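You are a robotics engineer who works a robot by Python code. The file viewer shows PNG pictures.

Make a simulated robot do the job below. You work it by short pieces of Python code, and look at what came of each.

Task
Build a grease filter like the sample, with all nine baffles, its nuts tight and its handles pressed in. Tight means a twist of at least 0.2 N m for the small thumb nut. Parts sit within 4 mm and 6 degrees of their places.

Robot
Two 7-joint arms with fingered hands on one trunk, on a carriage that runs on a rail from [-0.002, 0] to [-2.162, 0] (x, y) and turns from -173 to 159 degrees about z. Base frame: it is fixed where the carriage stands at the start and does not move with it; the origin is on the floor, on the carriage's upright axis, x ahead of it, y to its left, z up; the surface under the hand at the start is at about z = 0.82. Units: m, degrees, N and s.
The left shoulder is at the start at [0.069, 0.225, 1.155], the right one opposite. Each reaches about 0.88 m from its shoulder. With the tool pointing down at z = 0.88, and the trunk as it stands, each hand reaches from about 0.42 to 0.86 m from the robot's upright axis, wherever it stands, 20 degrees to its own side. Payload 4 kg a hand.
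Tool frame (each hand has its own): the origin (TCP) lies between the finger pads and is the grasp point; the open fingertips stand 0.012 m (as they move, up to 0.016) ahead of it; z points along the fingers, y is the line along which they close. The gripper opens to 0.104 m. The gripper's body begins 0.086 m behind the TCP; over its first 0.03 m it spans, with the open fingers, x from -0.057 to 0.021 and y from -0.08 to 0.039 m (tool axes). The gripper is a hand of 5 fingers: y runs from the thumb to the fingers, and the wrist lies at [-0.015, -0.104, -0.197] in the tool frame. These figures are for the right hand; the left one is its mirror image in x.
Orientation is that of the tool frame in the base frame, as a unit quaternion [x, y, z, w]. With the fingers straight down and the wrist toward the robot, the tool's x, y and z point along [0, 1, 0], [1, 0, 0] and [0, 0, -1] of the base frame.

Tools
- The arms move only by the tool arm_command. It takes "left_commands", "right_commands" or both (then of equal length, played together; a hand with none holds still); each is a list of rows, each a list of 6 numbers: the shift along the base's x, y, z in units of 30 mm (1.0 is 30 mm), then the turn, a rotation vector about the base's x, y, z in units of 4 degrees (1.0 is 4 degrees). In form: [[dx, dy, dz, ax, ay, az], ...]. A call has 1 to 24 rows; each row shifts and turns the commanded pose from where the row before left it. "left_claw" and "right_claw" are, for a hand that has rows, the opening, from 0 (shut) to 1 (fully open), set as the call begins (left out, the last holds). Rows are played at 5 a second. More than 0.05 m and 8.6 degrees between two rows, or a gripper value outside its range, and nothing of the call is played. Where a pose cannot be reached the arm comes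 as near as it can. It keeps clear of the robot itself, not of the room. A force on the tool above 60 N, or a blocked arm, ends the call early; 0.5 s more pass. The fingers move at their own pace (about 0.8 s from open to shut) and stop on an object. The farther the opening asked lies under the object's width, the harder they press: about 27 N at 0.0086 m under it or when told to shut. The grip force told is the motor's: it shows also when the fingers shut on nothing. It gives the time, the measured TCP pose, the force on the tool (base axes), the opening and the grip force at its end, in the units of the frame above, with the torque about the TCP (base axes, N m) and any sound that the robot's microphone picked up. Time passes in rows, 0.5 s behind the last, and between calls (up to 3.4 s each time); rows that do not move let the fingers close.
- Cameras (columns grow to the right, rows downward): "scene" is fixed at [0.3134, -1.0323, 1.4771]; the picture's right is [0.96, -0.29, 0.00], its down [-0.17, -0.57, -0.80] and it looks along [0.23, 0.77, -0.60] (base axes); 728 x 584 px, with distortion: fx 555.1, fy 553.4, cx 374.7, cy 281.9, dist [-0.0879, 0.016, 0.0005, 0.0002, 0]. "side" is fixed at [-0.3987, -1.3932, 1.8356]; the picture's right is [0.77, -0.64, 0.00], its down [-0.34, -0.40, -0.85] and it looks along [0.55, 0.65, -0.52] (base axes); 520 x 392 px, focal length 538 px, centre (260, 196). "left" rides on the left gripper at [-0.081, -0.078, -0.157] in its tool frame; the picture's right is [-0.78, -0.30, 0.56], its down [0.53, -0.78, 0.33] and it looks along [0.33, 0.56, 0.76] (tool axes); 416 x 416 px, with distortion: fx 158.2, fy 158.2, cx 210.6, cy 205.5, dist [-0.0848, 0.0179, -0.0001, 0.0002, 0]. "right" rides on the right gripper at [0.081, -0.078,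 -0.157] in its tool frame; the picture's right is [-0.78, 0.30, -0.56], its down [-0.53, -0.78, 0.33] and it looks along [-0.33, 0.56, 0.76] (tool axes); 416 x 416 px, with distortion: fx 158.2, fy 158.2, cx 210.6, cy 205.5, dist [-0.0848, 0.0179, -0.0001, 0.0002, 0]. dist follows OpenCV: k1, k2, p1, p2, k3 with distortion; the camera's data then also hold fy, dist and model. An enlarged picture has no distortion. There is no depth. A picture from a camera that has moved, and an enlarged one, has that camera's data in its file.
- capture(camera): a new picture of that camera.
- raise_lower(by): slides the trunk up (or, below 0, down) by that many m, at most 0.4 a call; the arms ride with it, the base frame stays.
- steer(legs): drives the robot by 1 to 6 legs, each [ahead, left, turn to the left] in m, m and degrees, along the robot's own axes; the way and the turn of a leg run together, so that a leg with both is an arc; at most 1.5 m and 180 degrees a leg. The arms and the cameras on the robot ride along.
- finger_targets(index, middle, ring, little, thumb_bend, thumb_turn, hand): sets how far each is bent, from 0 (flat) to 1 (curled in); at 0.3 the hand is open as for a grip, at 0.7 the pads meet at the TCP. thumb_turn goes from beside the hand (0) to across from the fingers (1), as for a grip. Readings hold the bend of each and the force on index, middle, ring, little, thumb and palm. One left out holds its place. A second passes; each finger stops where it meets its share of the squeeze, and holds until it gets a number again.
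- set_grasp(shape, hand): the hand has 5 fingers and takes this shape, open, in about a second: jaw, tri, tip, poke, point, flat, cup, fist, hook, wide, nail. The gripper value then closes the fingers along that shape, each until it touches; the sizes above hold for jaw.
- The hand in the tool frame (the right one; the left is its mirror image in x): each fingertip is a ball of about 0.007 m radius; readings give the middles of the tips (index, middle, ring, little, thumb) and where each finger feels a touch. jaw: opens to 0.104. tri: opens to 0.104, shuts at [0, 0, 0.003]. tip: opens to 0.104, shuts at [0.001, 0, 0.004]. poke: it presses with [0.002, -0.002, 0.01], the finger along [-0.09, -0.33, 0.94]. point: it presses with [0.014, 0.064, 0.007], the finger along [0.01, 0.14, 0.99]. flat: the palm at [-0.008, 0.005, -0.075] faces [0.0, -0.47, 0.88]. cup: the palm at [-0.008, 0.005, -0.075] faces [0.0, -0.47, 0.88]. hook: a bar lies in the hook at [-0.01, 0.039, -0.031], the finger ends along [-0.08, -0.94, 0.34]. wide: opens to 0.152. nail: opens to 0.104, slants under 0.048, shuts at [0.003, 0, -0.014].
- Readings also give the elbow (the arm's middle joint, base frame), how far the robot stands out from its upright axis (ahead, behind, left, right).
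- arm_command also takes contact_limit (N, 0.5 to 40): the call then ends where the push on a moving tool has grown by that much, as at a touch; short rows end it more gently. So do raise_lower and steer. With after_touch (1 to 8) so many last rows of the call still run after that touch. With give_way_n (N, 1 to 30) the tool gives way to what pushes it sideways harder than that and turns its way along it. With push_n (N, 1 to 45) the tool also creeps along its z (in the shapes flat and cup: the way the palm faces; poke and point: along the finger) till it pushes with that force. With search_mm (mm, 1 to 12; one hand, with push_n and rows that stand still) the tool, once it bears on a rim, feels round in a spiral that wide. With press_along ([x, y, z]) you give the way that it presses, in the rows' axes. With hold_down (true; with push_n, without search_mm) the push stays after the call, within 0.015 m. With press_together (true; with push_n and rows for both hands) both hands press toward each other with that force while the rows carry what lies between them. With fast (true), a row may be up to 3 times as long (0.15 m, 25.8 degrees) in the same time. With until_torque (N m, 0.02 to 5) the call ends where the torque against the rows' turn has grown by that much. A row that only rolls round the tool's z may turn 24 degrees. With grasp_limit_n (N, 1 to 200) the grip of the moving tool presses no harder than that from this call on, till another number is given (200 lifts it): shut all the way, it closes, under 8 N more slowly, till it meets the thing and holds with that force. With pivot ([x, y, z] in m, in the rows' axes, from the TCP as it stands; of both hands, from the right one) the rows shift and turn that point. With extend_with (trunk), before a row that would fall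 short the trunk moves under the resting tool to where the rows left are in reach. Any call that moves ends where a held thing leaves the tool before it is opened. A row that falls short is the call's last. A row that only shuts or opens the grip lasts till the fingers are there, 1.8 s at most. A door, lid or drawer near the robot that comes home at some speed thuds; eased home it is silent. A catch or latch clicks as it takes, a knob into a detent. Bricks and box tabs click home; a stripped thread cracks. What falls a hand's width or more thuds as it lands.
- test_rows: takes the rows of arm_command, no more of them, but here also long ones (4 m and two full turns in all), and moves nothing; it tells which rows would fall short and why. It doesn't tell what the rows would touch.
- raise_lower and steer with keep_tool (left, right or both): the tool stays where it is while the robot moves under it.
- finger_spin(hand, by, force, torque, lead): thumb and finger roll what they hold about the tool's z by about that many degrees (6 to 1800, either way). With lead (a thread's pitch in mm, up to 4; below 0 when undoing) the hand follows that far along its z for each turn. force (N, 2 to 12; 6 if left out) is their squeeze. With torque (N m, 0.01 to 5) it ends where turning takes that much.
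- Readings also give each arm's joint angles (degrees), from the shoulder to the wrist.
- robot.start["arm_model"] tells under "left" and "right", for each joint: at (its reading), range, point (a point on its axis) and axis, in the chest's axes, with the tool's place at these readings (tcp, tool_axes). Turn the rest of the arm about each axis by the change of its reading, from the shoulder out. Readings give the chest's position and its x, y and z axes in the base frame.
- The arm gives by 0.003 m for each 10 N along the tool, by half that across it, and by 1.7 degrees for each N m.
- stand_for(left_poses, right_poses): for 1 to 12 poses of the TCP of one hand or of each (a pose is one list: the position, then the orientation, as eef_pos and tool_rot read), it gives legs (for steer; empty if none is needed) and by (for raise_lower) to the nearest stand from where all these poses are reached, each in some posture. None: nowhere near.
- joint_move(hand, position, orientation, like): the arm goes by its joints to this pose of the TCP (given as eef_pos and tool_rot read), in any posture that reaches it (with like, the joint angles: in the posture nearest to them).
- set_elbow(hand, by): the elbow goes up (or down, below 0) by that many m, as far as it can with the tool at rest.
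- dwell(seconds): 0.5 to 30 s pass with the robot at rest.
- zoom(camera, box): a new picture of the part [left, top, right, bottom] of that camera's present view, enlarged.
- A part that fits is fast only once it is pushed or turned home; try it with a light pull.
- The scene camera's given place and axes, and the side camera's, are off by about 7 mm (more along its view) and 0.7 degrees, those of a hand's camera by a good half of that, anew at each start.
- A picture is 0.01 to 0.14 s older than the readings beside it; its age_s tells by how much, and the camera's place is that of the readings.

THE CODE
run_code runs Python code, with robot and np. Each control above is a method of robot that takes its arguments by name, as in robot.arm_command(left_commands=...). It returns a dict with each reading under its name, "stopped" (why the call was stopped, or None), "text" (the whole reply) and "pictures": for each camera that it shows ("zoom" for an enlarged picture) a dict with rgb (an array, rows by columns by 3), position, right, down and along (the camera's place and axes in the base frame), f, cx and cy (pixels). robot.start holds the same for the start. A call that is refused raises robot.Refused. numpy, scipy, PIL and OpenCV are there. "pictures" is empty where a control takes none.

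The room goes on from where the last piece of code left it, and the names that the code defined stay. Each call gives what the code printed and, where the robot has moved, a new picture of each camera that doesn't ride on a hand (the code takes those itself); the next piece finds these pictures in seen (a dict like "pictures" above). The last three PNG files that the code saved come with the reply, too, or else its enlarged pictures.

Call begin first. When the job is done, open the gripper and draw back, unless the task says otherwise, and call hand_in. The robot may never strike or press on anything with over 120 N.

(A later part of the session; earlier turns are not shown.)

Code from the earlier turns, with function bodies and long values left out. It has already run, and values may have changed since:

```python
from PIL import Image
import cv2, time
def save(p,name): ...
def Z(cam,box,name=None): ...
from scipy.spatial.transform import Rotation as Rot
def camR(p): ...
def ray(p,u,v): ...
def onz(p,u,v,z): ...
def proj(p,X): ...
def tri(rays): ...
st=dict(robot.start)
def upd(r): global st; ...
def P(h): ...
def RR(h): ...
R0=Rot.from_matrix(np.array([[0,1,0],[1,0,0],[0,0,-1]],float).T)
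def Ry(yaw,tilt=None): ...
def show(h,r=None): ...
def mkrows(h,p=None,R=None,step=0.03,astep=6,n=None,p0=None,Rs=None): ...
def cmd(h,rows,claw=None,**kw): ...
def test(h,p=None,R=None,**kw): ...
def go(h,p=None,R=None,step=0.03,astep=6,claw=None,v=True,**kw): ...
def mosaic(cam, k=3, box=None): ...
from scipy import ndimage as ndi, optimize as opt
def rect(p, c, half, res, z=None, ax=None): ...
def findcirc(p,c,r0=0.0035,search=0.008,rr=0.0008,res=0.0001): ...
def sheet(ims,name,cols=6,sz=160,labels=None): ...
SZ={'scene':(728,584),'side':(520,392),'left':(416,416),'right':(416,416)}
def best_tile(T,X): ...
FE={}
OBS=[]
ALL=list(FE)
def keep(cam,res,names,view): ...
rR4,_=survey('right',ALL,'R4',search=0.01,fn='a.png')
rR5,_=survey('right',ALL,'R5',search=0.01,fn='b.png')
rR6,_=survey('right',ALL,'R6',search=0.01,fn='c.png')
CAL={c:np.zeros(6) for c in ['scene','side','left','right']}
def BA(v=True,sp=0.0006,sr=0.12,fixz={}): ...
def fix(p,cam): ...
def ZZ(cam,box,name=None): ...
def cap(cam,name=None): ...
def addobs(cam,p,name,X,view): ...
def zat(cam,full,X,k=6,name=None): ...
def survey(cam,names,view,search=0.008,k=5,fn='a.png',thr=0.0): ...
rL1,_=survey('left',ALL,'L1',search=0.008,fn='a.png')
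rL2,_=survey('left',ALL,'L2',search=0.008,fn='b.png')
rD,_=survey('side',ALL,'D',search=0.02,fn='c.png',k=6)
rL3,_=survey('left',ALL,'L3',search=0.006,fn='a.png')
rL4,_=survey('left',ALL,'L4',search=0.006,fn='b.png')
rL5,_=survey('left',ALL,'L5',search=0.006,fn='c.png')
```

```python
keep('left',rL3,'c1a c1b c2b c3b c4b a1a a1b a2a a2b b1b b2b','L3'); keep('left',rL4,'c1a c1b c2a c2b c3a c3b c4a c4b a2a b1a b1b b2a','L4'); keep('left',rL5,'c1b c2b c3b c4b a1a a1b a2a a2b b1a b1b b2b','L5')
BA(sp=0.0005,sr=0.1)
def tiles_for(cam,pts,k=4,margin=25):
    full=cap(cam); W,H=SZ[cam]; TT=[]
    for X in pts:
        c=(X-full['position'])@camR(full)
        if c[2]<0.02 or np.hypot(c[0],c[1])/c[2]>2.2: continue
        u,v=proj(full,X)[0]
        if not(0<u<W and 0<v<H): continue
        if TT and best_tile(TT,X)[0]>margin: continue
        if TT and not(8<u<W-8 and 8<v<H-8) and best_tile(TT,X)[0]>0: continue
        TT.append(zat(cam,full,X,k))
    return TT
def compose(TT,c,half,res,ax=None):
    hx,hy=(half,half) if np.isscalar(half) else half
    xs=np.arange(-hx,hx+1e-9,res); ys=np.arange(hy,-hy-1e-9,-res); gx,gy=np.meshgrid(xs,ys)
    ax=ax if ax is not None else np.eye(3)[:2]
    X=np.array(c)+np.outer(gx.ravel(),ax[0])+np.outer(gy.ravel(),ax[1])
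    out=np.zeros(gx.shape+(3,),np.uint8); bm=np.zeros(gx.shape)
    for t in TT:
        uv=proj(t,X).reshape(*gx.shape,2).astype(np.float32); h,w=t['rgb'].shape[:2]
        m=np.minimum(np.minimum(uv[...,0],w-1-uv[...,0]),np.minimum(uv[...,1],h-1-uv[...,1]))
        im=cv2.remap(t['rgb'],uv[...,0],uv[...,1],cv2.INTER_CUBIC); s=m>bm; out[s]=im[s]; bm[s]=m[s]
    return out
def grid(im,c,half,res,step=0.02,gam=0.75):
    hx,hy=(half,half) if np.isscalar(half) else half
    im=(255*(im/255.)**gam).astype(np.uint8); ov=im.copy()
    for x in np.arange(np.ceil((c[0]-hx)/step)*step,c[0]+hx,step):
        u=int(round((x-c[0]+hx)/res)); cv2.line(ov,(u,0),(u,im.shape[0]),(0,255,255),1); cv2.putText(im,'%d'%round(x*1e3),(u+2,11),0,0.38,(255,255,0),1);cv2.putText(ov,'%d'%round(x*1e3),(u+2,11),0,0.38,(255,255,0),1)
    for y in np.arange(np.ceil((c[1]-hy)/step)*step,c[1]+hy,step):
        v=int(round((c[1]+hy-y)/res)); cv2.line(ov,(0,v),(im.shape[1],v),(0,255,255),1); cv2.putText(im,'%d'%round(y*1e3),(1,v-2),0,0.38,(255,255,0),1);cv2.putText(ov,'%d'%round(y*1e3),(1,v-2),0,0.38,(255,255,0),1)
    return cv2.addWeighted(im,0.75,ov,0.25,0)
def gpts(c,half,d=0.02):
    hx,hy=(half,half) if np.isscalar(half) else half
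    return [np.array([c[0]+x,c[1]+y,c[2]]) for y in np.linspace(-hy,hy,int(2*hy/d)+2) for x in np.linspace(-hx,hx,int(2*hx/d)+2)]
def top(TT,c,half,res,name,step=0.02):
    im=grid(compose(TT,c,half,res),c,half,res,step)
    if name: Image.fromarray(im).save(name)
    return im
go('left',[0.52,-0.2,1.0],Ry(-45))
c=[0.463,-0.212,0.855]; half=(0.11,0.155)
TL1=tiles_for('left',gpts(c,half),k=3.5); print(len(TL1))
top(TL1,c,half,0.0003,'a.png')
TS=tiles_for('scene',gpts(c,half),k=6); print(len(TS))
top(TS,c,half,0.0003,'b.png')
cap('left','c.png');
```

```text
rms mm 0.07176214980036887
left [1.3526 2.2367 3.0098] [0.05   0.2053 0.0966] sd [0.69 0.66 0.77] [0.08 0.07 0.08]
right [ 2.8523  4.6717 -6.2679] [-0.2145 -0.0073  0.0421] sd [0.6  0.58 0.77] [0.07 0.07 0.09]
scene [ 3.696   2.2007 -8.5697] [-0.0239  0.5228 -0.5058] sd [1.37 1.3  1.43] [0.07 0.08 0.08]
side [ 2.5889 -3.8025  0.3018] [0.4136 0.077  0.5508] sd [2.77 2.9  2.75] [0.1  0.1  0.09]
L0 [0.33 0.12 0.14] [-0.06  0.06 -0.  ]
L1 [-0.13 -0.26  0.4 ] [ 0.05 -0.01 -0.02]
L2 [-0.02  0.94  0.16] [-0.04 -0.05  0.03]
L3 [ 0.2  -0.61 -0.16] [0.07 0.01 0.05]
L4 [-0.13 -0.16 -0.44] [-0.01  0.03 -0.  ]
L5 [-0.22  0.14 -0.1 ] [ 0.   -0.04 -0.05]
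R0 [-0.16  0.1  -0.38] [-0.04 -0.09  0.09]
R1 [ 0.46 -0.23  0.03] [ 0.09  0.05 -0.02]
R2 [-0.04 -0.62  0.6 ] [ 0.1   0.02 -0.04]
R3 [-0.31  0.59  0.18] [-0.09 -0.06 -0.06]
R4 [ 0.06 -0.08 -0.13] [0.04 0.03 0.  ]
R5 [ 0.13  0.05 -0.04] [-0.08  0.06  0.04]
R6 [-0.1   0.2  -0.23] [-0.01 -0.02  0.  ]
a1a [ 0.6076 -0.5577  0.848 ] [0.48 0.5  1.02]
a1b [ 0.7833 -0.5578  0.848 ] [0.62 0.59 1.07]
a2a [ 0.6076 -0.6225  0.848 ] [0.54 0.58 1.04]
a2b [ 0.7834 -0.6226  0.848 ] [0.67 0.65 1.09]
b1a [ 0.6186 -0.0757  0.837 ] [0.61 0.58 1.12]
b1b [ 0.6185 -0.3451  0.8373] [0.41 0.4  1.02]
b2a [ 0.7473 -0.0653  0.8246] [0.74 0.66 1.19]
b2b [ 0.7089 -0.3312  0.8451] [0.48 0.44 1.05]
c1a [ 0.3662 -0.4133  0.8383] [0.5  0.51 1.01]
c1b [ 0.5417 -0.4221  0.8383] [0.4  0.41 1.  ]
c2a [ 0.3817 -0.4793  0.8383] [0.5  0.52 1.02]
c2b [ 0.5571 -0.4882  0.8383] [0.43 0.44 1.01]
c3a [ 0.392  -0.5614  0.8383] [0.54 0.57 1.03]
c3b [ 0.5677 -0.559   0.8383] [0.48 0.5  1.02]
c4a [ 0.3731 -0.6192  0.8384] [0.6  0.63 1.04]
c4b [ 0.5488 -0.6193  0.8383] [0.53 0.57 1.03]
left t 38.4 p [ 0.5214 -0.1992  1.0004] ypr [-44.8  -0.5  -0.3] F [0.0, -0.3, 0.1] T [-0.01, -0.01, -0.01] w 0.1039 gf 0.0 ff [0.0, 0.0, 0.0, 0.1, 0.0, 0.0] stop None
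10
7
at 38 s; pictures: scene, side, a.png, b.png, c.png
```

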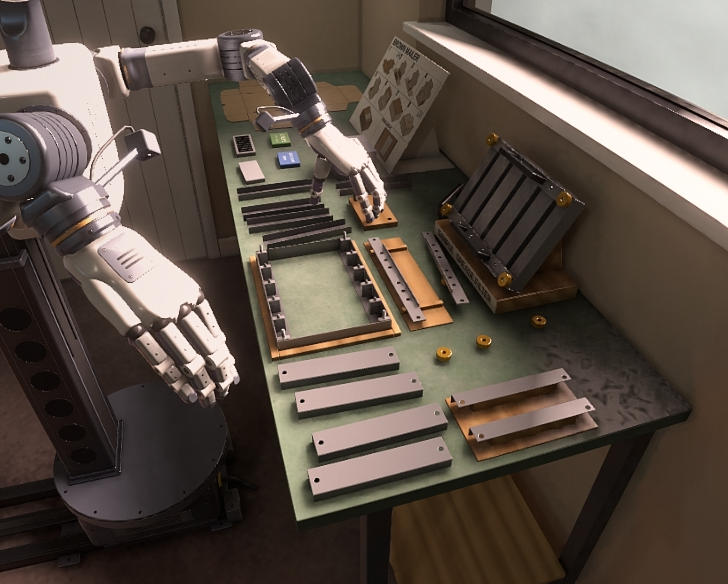

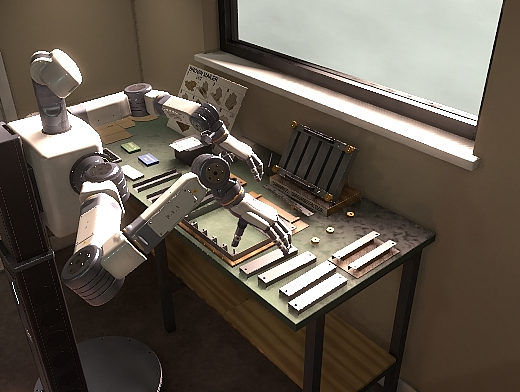

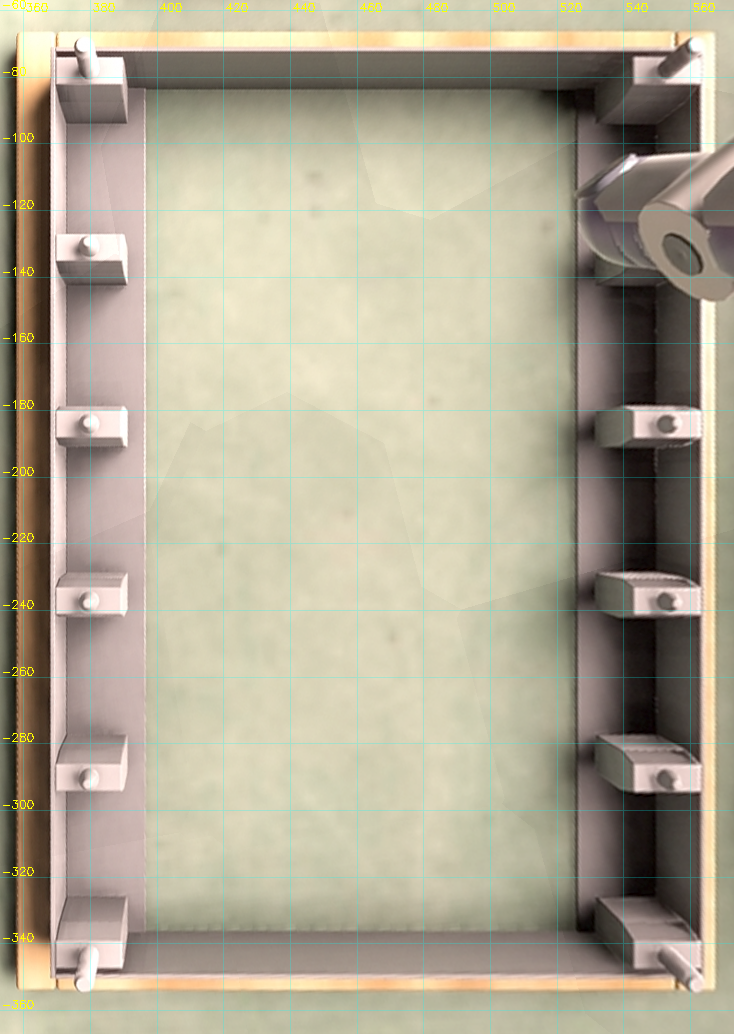

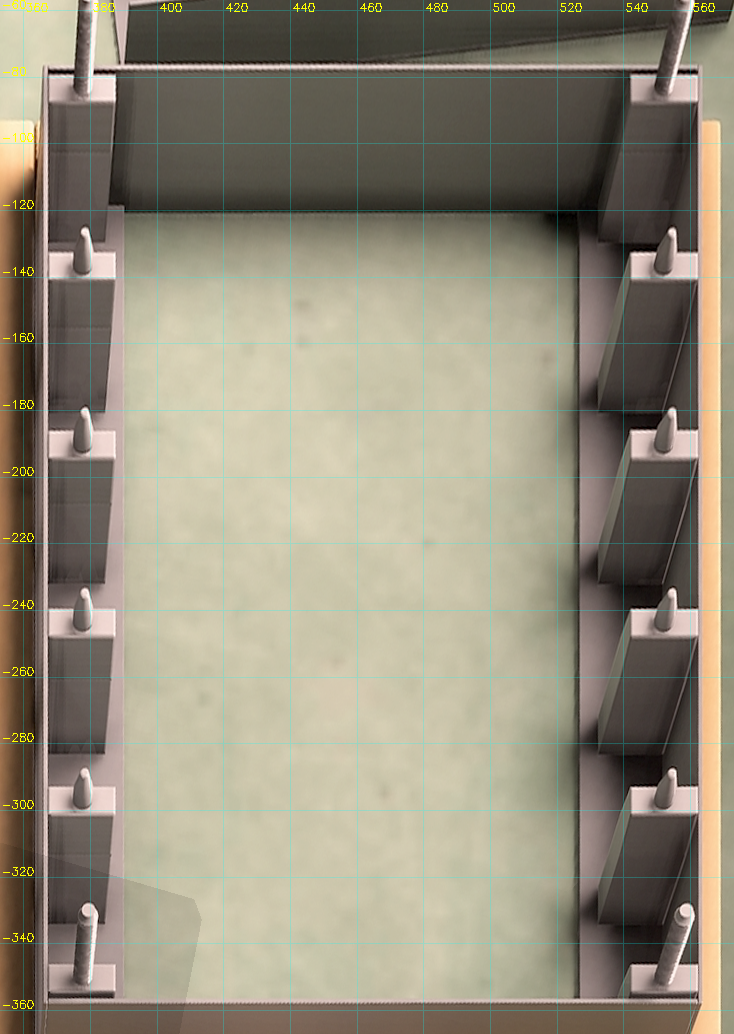

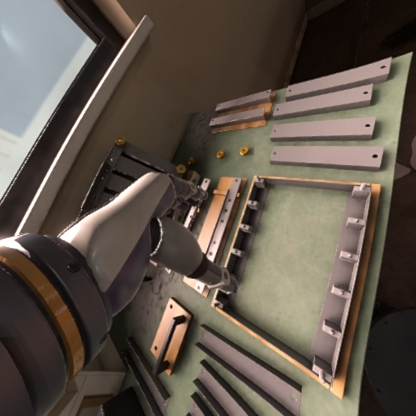

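```python
def pair(TA,TB,c,half,res,name,step=0.01):
    im=np.hstack([top(TA,c,half,res,None,step),top(TB,c,half,res,None,step)]); 
    if name: Image.fromarray(im).save(name)
    return im
a=pair(TL1,TS,[0.385,-0.31,0.850],(0.025,0.05),0.00012,'a.png')
b=pair(TL1,TS,[0.545,-0.21,0.850],(0.025,0.05),0.00012,'b.png')
# vertical plane view of far posts' inner face
ax=np.array([[0,-1,0],[0,0,1.]])
im=compose(TL1,[0.543,-0.237,0.84],(0.07,0.03),0.00015,ax); im2=compose(TS,[0.543,-0.237,0.84],(0.07,0.03),0.00015,ax)
Image.fromarray(np.vstack([grid(im,[0.237,0.84],(0.07,0.03),0.00015,0.01),grid(im2,[0.237,0.84],(0.07,0.03),0.00015,0.01)])).save('c.png')
```

```text
at 38 s; pictures: a.png, b.png, c.png
```

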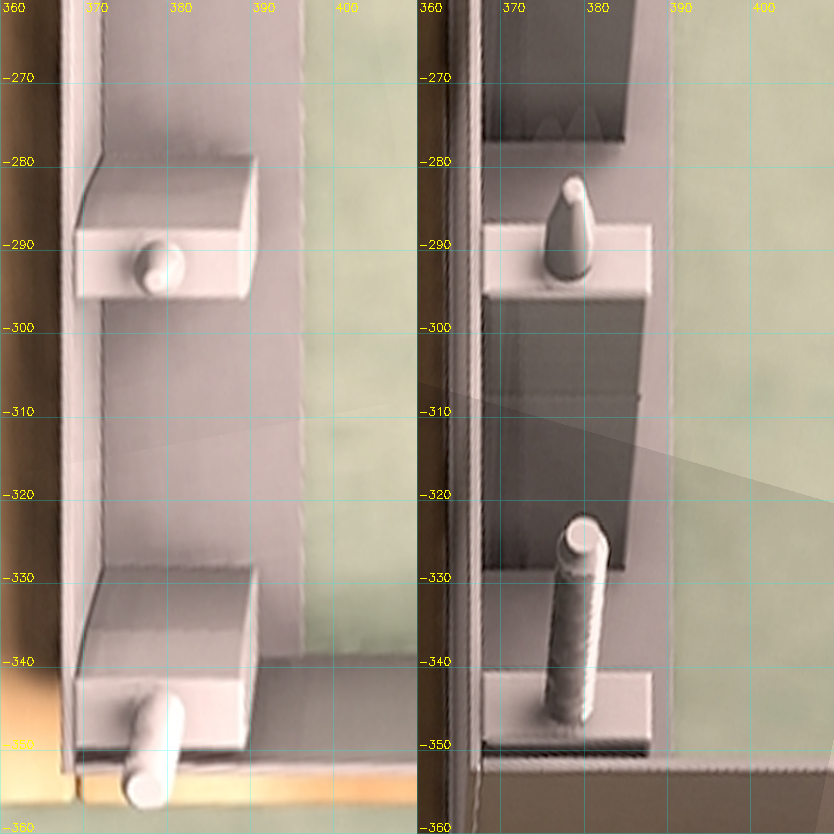

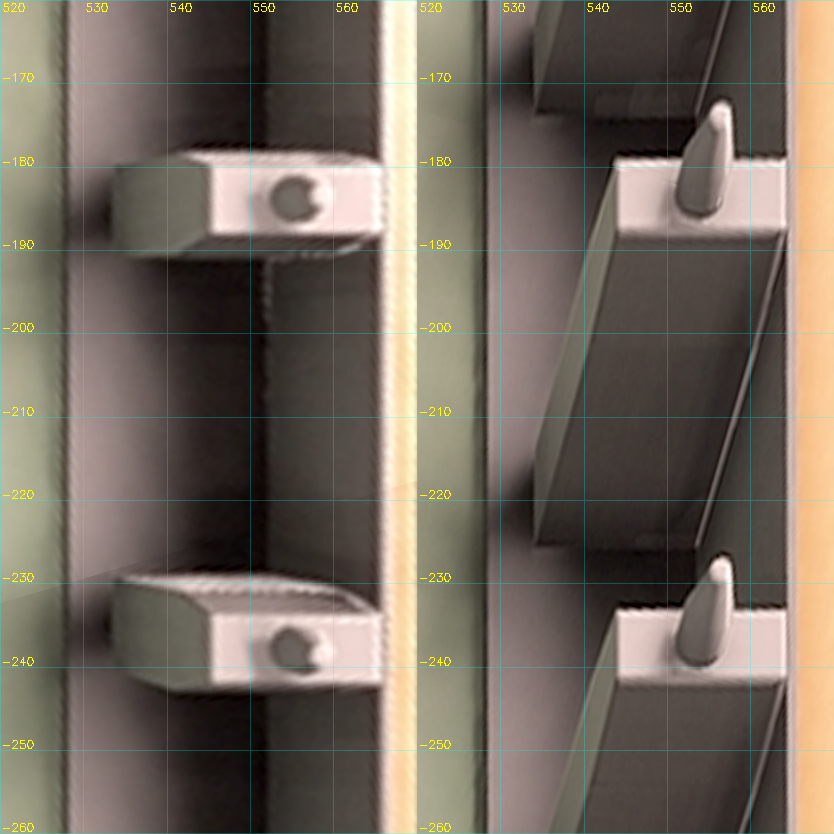

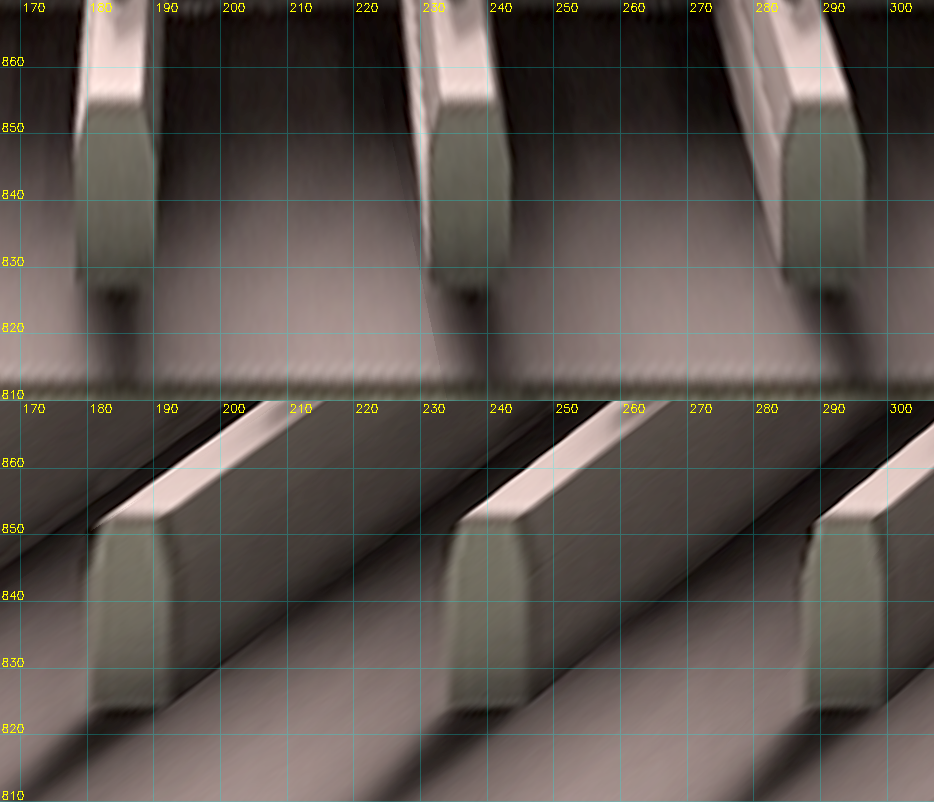

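```python
go('left',[0.58,0.08,1.04],Ry(-40))
c=[0.47,0.09,0.836]; half=(0.13,0.17)
TL2=tiles_for('left',gpts(c,half),k=3.5); print(len(TL2))
top(TL2,c,half,0.00035,'a.png')
TS2=tiles_for('scene',gpts(c,half),k=6); print(len(TS2))
top(TS2,c,half,0.00035,'b.png')
cap('left','c.png');
```

```text
left t 40.9 p [0.5801 0.0815 1.0417] ypr [-40.4   0.4  -0. ] F [0.4, -0.3, -0.2] T [0.0, 0.01, 0.03] w 0.1039 gf 0.1 ff [0.0, 0.0, 0.0, 0.0, 0.0, 0.0] stop None
10
5
at 41 s; pictures: scene, side, a.png, b.png, c.png
```

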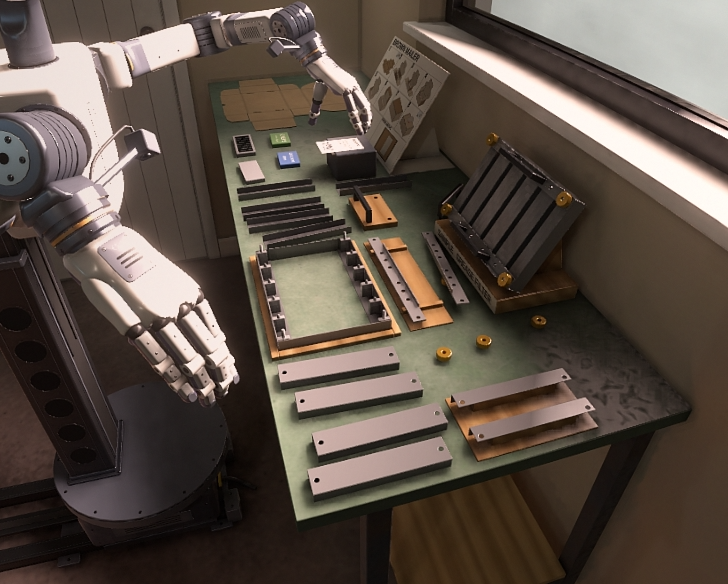

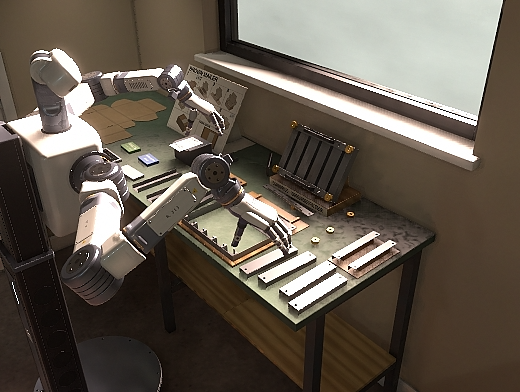

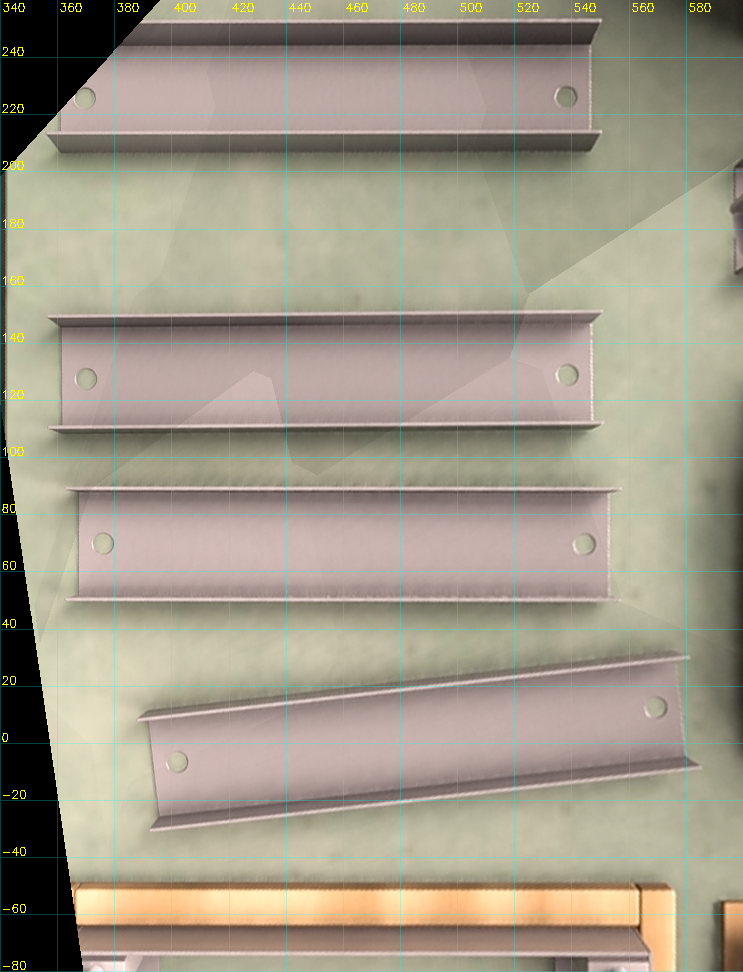

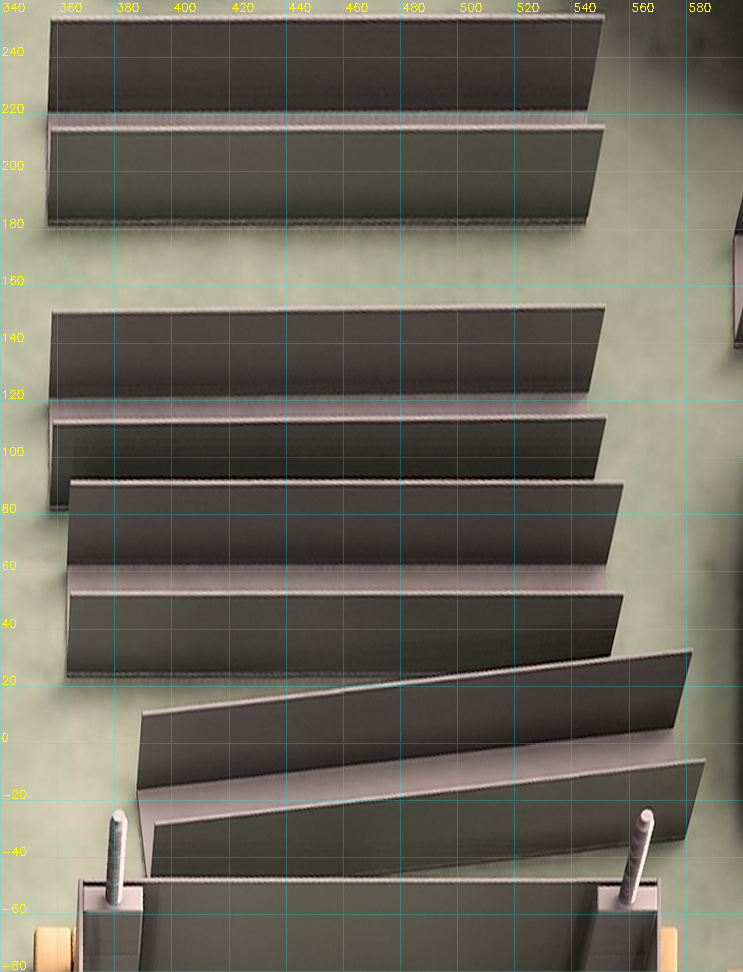

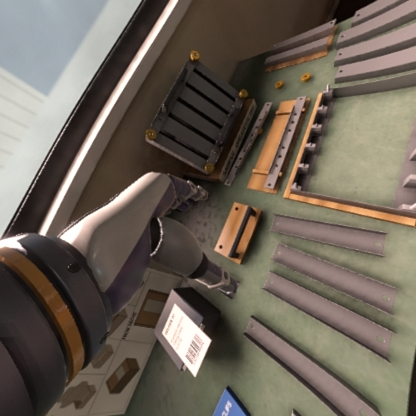

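```python
def hole(TT,X,search=0.006,r0=0.0037,**k):
    m,t=best_tile(TT,np.array(X)); return findcirc(t,np.array(X,float),r0=r0,search=search,rr=0.0003,**k)
LOW={};ims=[]
for n,(a,b) in dict(l1=((.399,-.010),(.576,.010)),l2=((.372,.070),(.548,.070)),l3=((.366,.130),(.542,.131)),l4=((.366,.233),(.542,.233))).items():
    A=hole(TL2,[*a,.8213]);B=hole(TL2,[*b,.8213]); ims+=[A[3],B[3]]
    d=B[0]-A[0]; LOW[n]=((A[0]+B[0])/2,np.degrees(np.arctan2(d[1],d[0]))); print(n,LOW[n],np.linalg.norm(d))
go('left',[0.66,0.2,1.08],Ry(-75))
c=[0.73,0.1,0.838]; half=(0.16,0.19)
TL3=tiles_for('left',gpts(c,half),k=3.5); print(len(TL3))
top(TL3,c,half,0.0004,'a.png')
TS3=tiles_for('scene',gpts(c,half),k=6); print(len(TS3))
top(TS3,c,half,0.0004,'b.png')
cap('left','c.png');
```

```text
l1 (array([0.4868, 0.0001, 0.8213]), np.float64(6.603636532517329)) 0.17580019185409554
l2 (array([0.4602, 0.0698, 0.8213]), np.float64(-0.09743116805790032)) 0.1757575128980552
l3 (array([0.454 , 0.1306, 0.8213]), np.float64(0.48087911409782924)) 0.17554990881114416
l4 (array([0.4535, 0.2325, 0.8213]), np.float64(0.11231431731137419)) 0.17554166170216912
left t 42.6 p [0.6579 0.1976 1.079 ] ypr [-74.9  -0.1  -0.1] F [0.2, -0.1, 0.2] T [0.03, 0.0, 0.0] w 0.1039 gf 0.0 ff [0.0, 0.0, 0.0, 0.0, 0.0, 0.0] stop None
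6
5
at 43 s; pictures: scene, side, a.png, b.png, c.png
```

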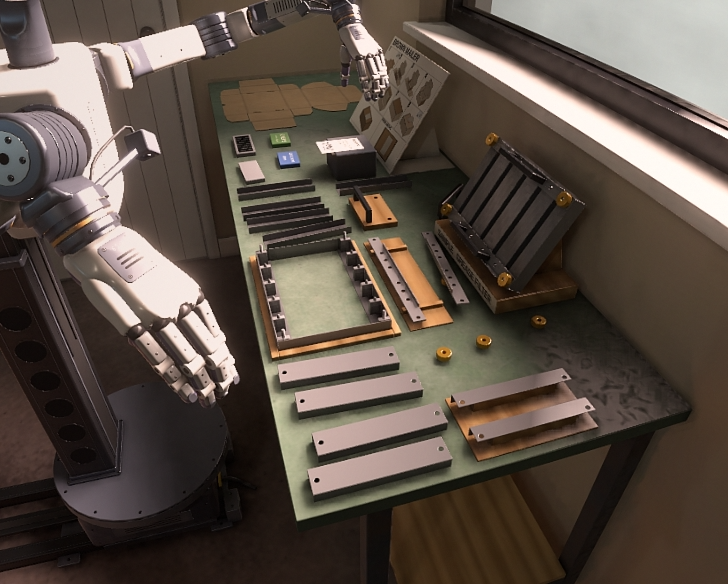

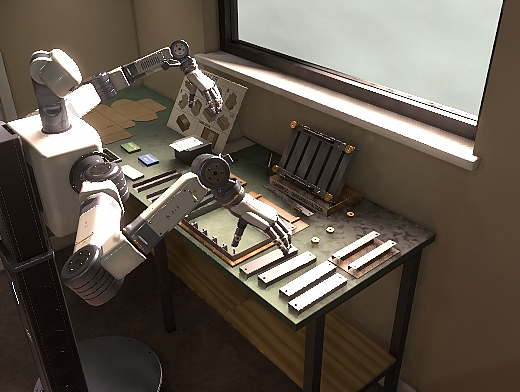

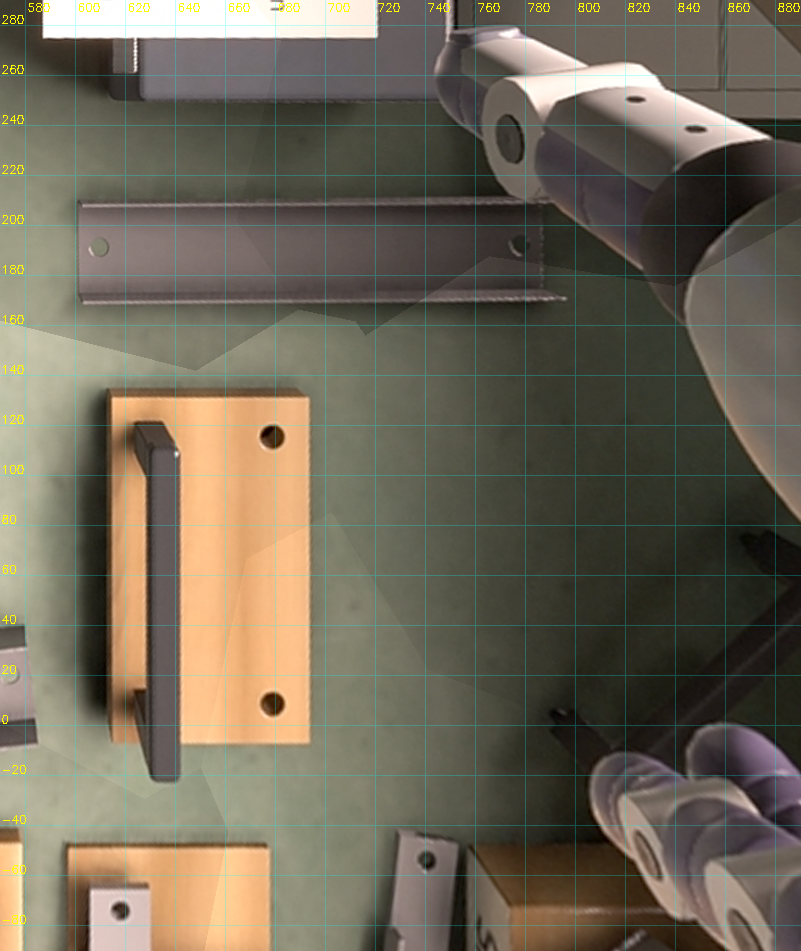

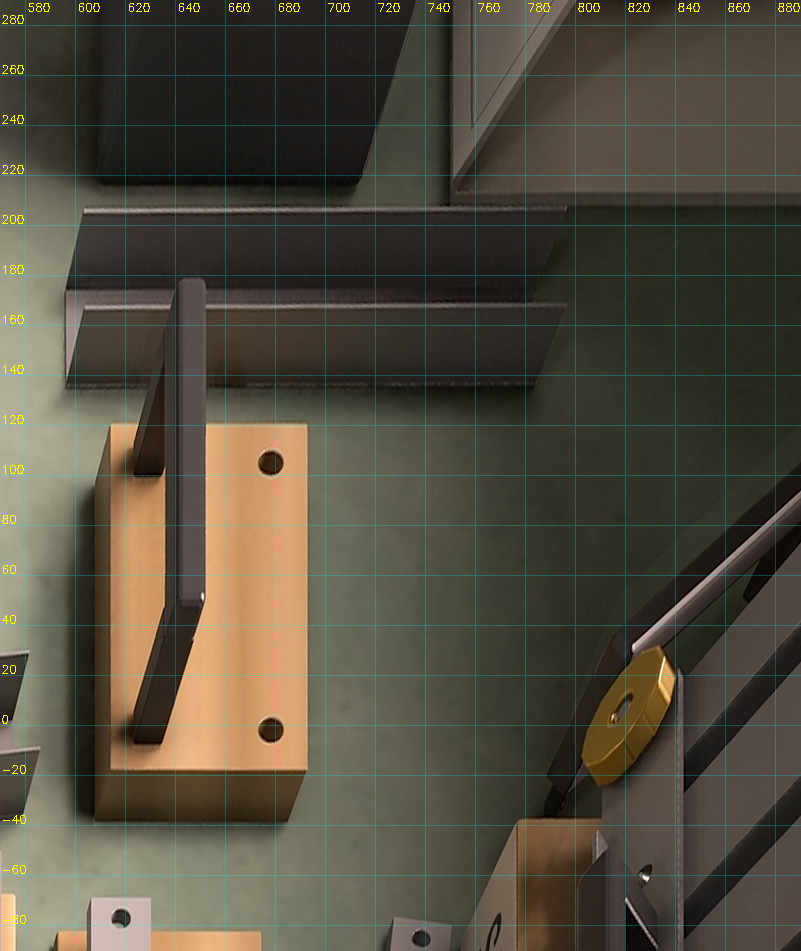

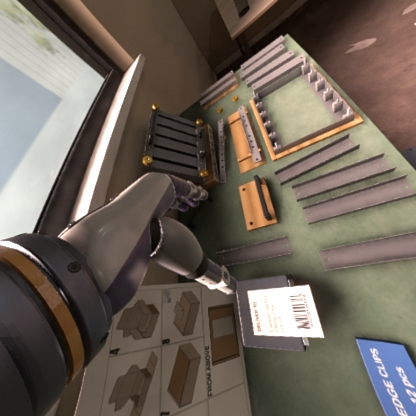

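```python
A=hole(TL3,[.611,.188,.8213]);B=hole(TL3,[.786,.189,.8213]); d=B[0]-A[0]; LOW['l5']=((A[0]+B[0])/2,np.degrees(np.arctan2(d[1],d[0]))); print(LOW['l5'],np.linalg.norm(d))
go('left',[0.5,0.25,1.1],Ry(-60))
Rv=Rot.from_euler('z',-15,degrees=True)*Rot.from_euler('x',-25,degrees=True)*R0
test('right',[0.42,-0.55,1.15],Rv)
go('right',[0.42,-0.55,1.15],Rv)
def shape(h,s): 
    r=upd(robot.set_grasp(shape=s,hand=h)); return r
def claw(h,w,n=1,**kw):
    return cmd(h,[[0]*6]*n,claw=min(1,w/0.104),**kw)
def handview(h,cam='scene',half=(0.06,0.05),res=0.0003,zc=-0.03):
    M=RR(h).as_matrix(); c=P(h)+M[:,2]*zc; ax=np.array([M[:,1],-M[:,2]])
    full=cap(cam); uv=proj(full,[c+a*ax[0]*half[0]+b*ax[1]*half[1] for a in(-1,1) for b in(-1,1)])
    t=ZZ(cam,[float(uv[:,0].min()),float(uv[:,1].min()),float(uv[:,0].max()),float(uv[:,1].max())])
    return grid(compose([t],c,half,res,ax),[0,-zc],half,res,0.01)
ims=[]
for s in ['jaw','tip','nail']:
    shape('right',s); row=[]
    for w in [0.04,0.02]:
        claw('right',w,3); row.append(handview('right')); print(s,w,st['right_gripper_width'],st['right_fingertips'],st['right_bend'])
    ims.append(np.hstack(row))
Image.fromarray(np.vstack(ims)).save('a.png')
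```

```text
(array([0.6998, 0.1894, 0.8213]), np.float64(0.44183825274165883)) 0.1755908824880732
left t 44.2 p [0.5017 0.2502 1.1   ] ypr [-59.5  -0.1  -0.1] F [0.0, 0.6, -0.1] T [0.04, -0.02, -0.02] w 0.1039 gf 0.1 ff [0.0, 0.0, 0.1, 0.0, 0.0, 0.1] stop None
every row is in reach
right fingertips at the last pose, as now bent (base frame): [[0.477, -0.558, 1.144], [0.474, -0.574, 1.15], [0.471, -0.587, 1.161], [0.467, -0.592, 1.185], [0.363, -0.533, 1.147]]
right t 46.1 p [ 0.4194 -0.5461  1.1469] ypr [-13.5   6.4 -24.7] F [0.0, -1.3, -0.2] T [0.0, -0.02, 0.01] w 0.1038 gf 0.1 ff [0.0, 0.1, 0.1, 0.0, 0.0, 0.0] stop None
jaw 0.04 0.0406 [[0.0057, 0.0266, 0.0037], [-0.0108, 0.0267, 0.0045], [-0.0265, 0.0275, 0.0001], [-0.0429, 0.0305, -0.0125], [0.0002, -0.0272, 0.0029]] [0.55, 0.55, 0.54, 0.54, 0.54, 1.0]
jaw 0.02 0.0201 [[0.0059, 0.0172, 0.0039], [-0.0111, 0.0169, 0.0041], [-0.0268, 0.0167, 0.001], [-0.0431, 0.0191, -0.0119], [-0.0006, -0.0168, 0.0038]] [0.63, 0.63, 0.62, 0.62, 0.62, 1.0]
tip 0.04 0.0412 [[0.0001, 0.0278, 0.0041], [-0.009, -0.0038, -0.0471], [-0.0249, -0.007, -0.0555], [-0.0377, -0.0082, -0.061], [-0.0001, -0.0278, 0.0031]] [0.55, 0.93, 0.95, 0.96, 0.54, 1.0]
tip 0.02 0.0178 [[0.0008, 0.0157, 0.0037], [-0.009, -0.0038, -0.0471], [-0.0257, -0.0072, -0.0574], [-0.0354, -0.0087, -0.0627], [-0.0005, -0.0175, 0.0031]] [0.63, 0.93, 0.95, 0.96, 0.64, 1.0]
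nail 0.04 0.0399 [[0.0029, 0.0272, -0.0134], [-0.009, -0.0038, -0.0471], [-0.0248, -0.0072, -0.0554], [-0.0363, -0.0078, -0.0615], [0.0015, -0.0277, -0.0149]] [0.65, 0.93, 0.95, 0.96, 0.43, 1.0]
nail 0.02 0.0203 [[0.0029, 0.017, -0.014], [-0.009, -0.0038, -0.0471], [-0.0253, -0.0068, -0.056], [-0.0363, -0.0078, -0.0615], [0.0015, -0.0179, -0.0147]] [0.72, 0.93, 0.95, 0.96, 0.5, 1.0]
at 59 s; pictures: scene, side, a.png
```

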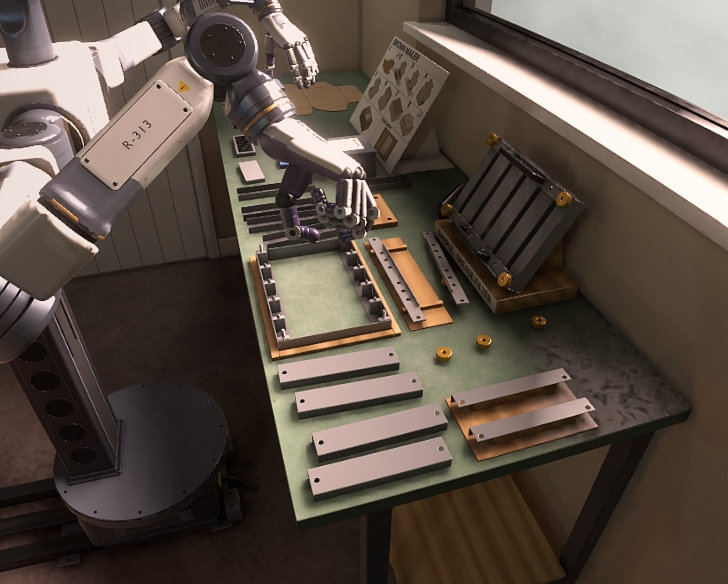

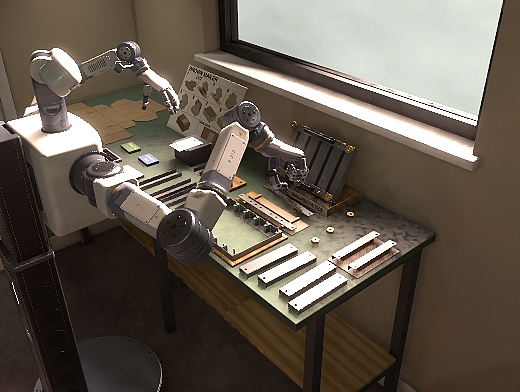

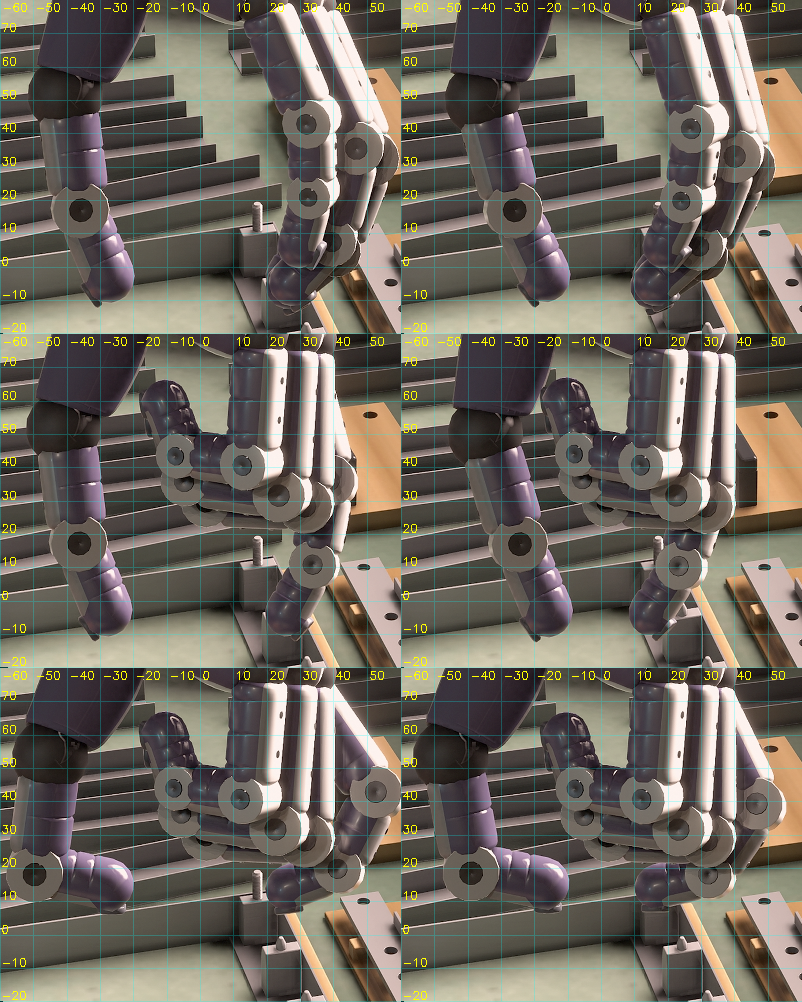

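```python
shape('right','tri')
go('right',[0.15,-0.62,1.1],Ry(-60))
print(st['right_elbow'],st['right_joint angles'])
shape('left','tri')
go('left',[0.46,0.182,0.95],Ry(-90))
for w in [0.04,0.016,0.0]:
    claw('left',w,3); print(w,st['left_gripper_width'],st['left_fingertips'],st['left_finger forces'])
claw('left',0.008,3)
go('left',[0.46,0.182,0.86],Ry(-90))
print(st['text'])
f=cap('scene'); zat('scene',f,P('left'),6,'a.png'); cap('left','b.png');
```

```text
right t 63.0 p [ 0.1496 -0.6201  1.1012] ypr [-60.   -0.2  -0.2] F [0.0, -0.4, -0.4] T [0.03, 0.05, 0.0] w 0.0988 gf 0.0 ff [0.1, 0.0, 0.0, 0.0, 0.0, 0.1] stop None
[-0.1662, -0.4695, 1.1098] [101.9, 137.1, -61.1, 123.8, 77.2, -97.9, 38.5]
left t 66.1 p [0.461  0.1801 0.9513] ypr [-90.1  -0.1   0.1] F [-0.4, -0.7, -0.5] T [0.0, 0.01, 0.02] w 0.1018 gf 0.1 ff [0.0, 0.1, 0.0, 0.0, 0.0, 0.1] stop None
0.04 0.0392 [[-0.0093, 0.0269, 0.0047], [0.0088, 0.0275, 0.0037], [0.0243, -0.006, -0.0552], [0.0353, -0.0079, -0.0617], [0.0007, -0.0273, 0.0028]] [0.1, 0.1, 0.0, 0.0, 0.1, 0.0]
0.016 0.0148 [[-0.009, 0.0156, 0.0036], [0.0082, 0.0157, 0.0041], [0.0243, -0.006, -0.0552], [0.0353, -0.0079, -0.0617], [-0.0001, -0.0163, 0.0031]] [0.0, 0.0, 0.0, 0.0, 0.0, 0.1]
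0.0 0.0001 [[-0.0084, 0.0025, 0.0037], [0.0081, 0.0018, 0.003], [0.0249, -0.0064, -0.0588], [0.0357, -0.0082, -0.0651], [-0.0002, 0.0002, 0.0005]] [0.0, 0.0, 0.1, 0.1, 0.0, 0.0]
left t 74.0 p [0.4617 0.183  0.8586] ypr [-90.1  -0.1   0.1] F [0.4, -0.1, 0.3] T [0.01, -0.02, 0.03] w 0.0073 gf 0.1 ff [0.0, 0.0, 0.0, 0.1, 0.0, 0.1] stop None
time: 74.0
left_eef_pos: [0.4617, 0.183, 0.8586]
left_tool_rot: [1.0, -0.001, 0.001, -0.001]
left_wrist_force: [0.4, -0.1, 0.3]
left_wrist_torque: [0.01, -0.02, 0.03]
left_gripper_width: 0.0073
left_finger_force: 0.1
left_shape: tri
left_bend: [0.66, 0.67, 0.95, 0.96, 0.67, 1.0]
left_finger forces: [0.0, 0.0, 0.0, 0.1, 0.0, 0.1]
left_fingertips: [[-0.0081, 0.0115, 0.004], [0.0085, 0.0105, 0.0046], [0.025, -0.0062, -0.0562], [0.0367, -0.0073, -0.0618], [0.0001, -0.0118, 0.0027]]
left_joint angles: [64.7, 59.0, -76.3, 107.1, 103.3, -60.5, -51.4]
left_elbow: [0.2458, 0.5081, 1.0817]
right_eef_pos: [0.1499, -0.6204, 1.1012]
right_tool_rot: [0.966, 0.26, -0.001, 0.001]
right_wrist_force: [0.0, 0.1, 0.4]
right_wrist_torque: [-0.02, 0.0, 0.02]
right_gripper_width: 0.0988
right_finger_force: 0.1
right_shape: tri
right_bend: [0.3, 0.3, 0.95, 0.96, 0.33, 0.97]
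right_finger forces: [0.0, 0.1, 0.0, 0.0, 0.0, 0.0]
right_fingertips: [[0.0099, 0.0591, 0.0031], [-0.0088, 0.0592, 0.004], [-0.0253, -0.0068, -0.056], [-0.0363, -0.0078, -0.0615], [-0.0002, -0.0597, 0.0023]]
right_joint angles: [102.9, 138.2, -63.8, 124.9, 75.9, -96.5, 38.5]
right_elbow: [-0.17, -0.4666, 1.1172]
left joints allow a turn about the tool's z of: [150.0, -180.0]
trunk travel left (down, up): [-0.656, 0.284]
robot x, y, heading: [-0.0018, 0.0011, 0.2]
stands out: [0.531, 2.38, 0.579, 0.695]
chest position: [-0.0017, -0.0006, 1.1608]
chest axes: [[1.0, 0.0, -0.0001], [0.0, 1.0, -0.0001], [0.0001, 0.0001, 1.0]]
at 74 s; pictures: scene, side, a.png, b.png
```

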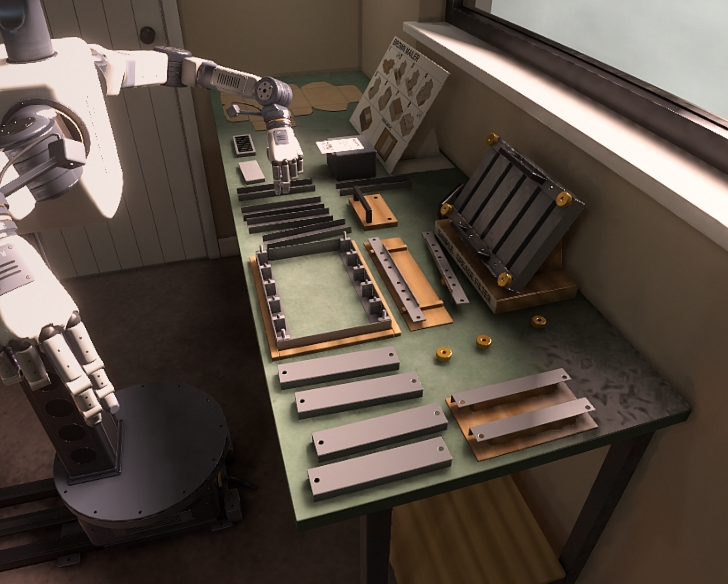

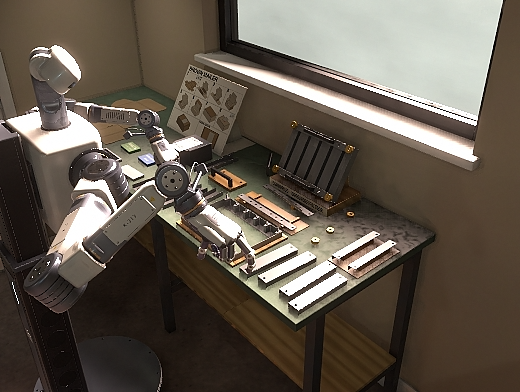

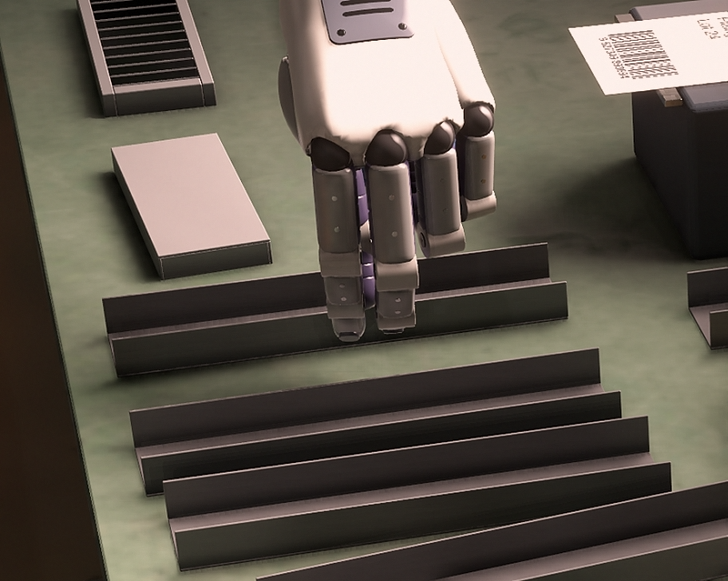

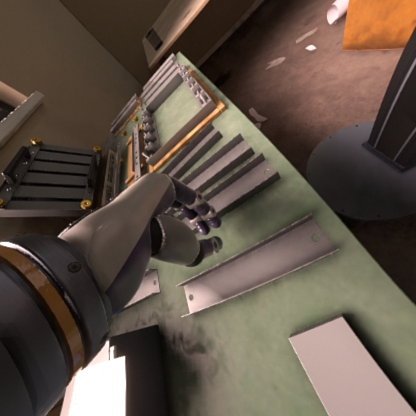

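```python
def dw(s=0.5): return upd(robot.dwell(seconds=s))
def rel(h,d=(0,0,0),rv=(0,0,0),n=1,claw=None,pad=0,**kw):
    rows=[list(map(float,np.r_[np.array(d)/n/0.03,np.array(rv)/n/4]))]*n+[[0]*6]*pad
    return cmd(h,rows,claw,**kw)
for i in range(3): dw(); show('left')
rel('left',[0,0,-0.018],n=3); show('left'); dw(); show('left')
r=rel('left',[0,0,-0.014],n=14,contact_limit=2.0); show('left'); print(r['text'][-900:])
dw(1); show('left'); print(st['left_fingertips'])
rel('left',[0,0,0.01],n=2); show('left'); dw(); show('left')
```

```text
left t 74.5 p [0.4614 0.1832 0.859 ] ypr [-90.1  -0.1   0.1] F [0.1, -0.1, 0.0] T [0.0, 0.03, 0.0] w 0.0073 gf 0.1 ff [0.0, 0.0, 0.0, 0.0, 0.0, 0.0] stop None
left t 75.0 p [0.4615 0.1832 0.8591] ypr [-90.1  -0.1   0.1] F [0.3, 0.3, -0.4] T [-0.03, 0.01, -0.02] w 0.0073 gf 0.0 ff [0.0, 0.1, 0.1, 0.1, 0.0, 0.0] stop None
left t 75.5 p [0.4615 0.1832 0.8591] ypr [-90.1  -0.1   0.1] F [0.6, 0.7, -1.0] T [-0.01, -0.02, -0.01] w 0.0073 gf 0.0 ff [0.0, 0.0, 0.1, 0.0, 0.0, 0.0] stop None
left t 76.4 p [0.46   0.1839 0.8409] ypr [-90.1  -0.1   0.1] F [-0.2, 0.7, -0.2] T [0.0, 0.0, -0.01] w 0.0073 gf 0.0 ff [0.0, 0.0, 0.0, 0.0, 0.0, 0.1] stop None
left t 76.9 p [0.46   0.1839 0.841 ] ypr [-90.1  -0.1   0.1] F [-0.5, 1.0, -0.1] T [-0.05, 0.0, 0.02] w 0.0073 gf 0.1 ff [0.0, 0.0, 0.0, 0.1, 0.0, 0.1] stop None
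left t 79.6 p [0.4593 0.1836 0.8313] ypr [-90.1  -0.1   0.1] F [-0.5, 0.3, 1.1] T [-0.02, -0.01, 0.02] w 0.0072 gf 0.1 ff [0.1, 0.6, 0.0, 0.1, 0.2, 0.0] stop stopped in row 11 (left hand): the force on the tool changed by as much as was asked; the commanded pose now lies on the row's line, as far along as the tool got
0]
right_gripper_width: 0.0988
right_finger_force: 0.0
right_shape: tri
right_bend: [0.3, 0.3, 0.95, 0.96, 0.33, 0.97]
right_finger forces: [0.0, 0.1, 0.1, 0.0, 0.1, 0.0]
right_fingertips: [[0.0099, 0.0591, 0.0031], [-0.0088, 0.0592, 0.004], [-0.0253, -0.0068, -0.056], [-0.0363, -0.0078, -0.0615], [-0.0002, -0.0597, 0.0023]]
right_joint angles: [103.0, 138.3, -64.1, 125.0, 75.8, -96.3, 38.5]
right_elbow: [-0.17, -0.4666, 1.1172]
left joints allow a turn about the tool's z of: [150.0, -180.0]
trunk travel left (down, up): [-0.657, 0.283]
robot x, y, heading: [-0.0018, 0.0011, 0.2]
stands out: [0.53, 2.38, 0.577, 0.695]
chest position: [-0.0014, 0.0006, 1.1622]
chest axes: [[1.0, 0.0, 0.0], [0.0, 1.0, -0.0001], [0.0, 0.0001, 1.0]]
stopped in row 11 (left hand): the force on the tool changed by as much as was asked; the commanded pose now lies on the row's line, as far along as the tool got
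left t 80.6 p [0.4595 0.1836 0.8314] ypr [-90.   -0.1   0.1] F [0.0, -0.3, 0.8] T [0.01, 0.02, -0.03] w 0.0072 gf 0.1 ff [0.0, 0.8, 0.0, 0.1, 0.1, 0.1] stop None
[[-0.0081, 0.0115, 0.004], [0.0086, 0.0121, 0.0042], [0.025, -0.0062, -0.0562], [0.0367, -0.0073, -0.0618], [0.0001, -0.0118, 0.0027]]
left t 82.2 p [0.4582 0.1836 0.8425] ypr [-90.1  -0.1   0.1] F [-0.2, 0.2, 0.9] T [0.04, -0.02, 0.03] w 0.0074 gf 0.0 ff [0.0, 0.0, 0.0, 0.0, 0.1, 0.1] stop None
left t 82.7 p [0.4597 0.1836 0.8405] ypr [-90.1  -0.1   0.1] F [-0.2, -0.7, 0.2] T [0.0, 0.0, 0.03] w 0.0074 gf 0.0 ff [0.0, 0.1, 0.0, 0.0, 0.0, 0.1] stop None
at 83 s; pictures: scene, side
```

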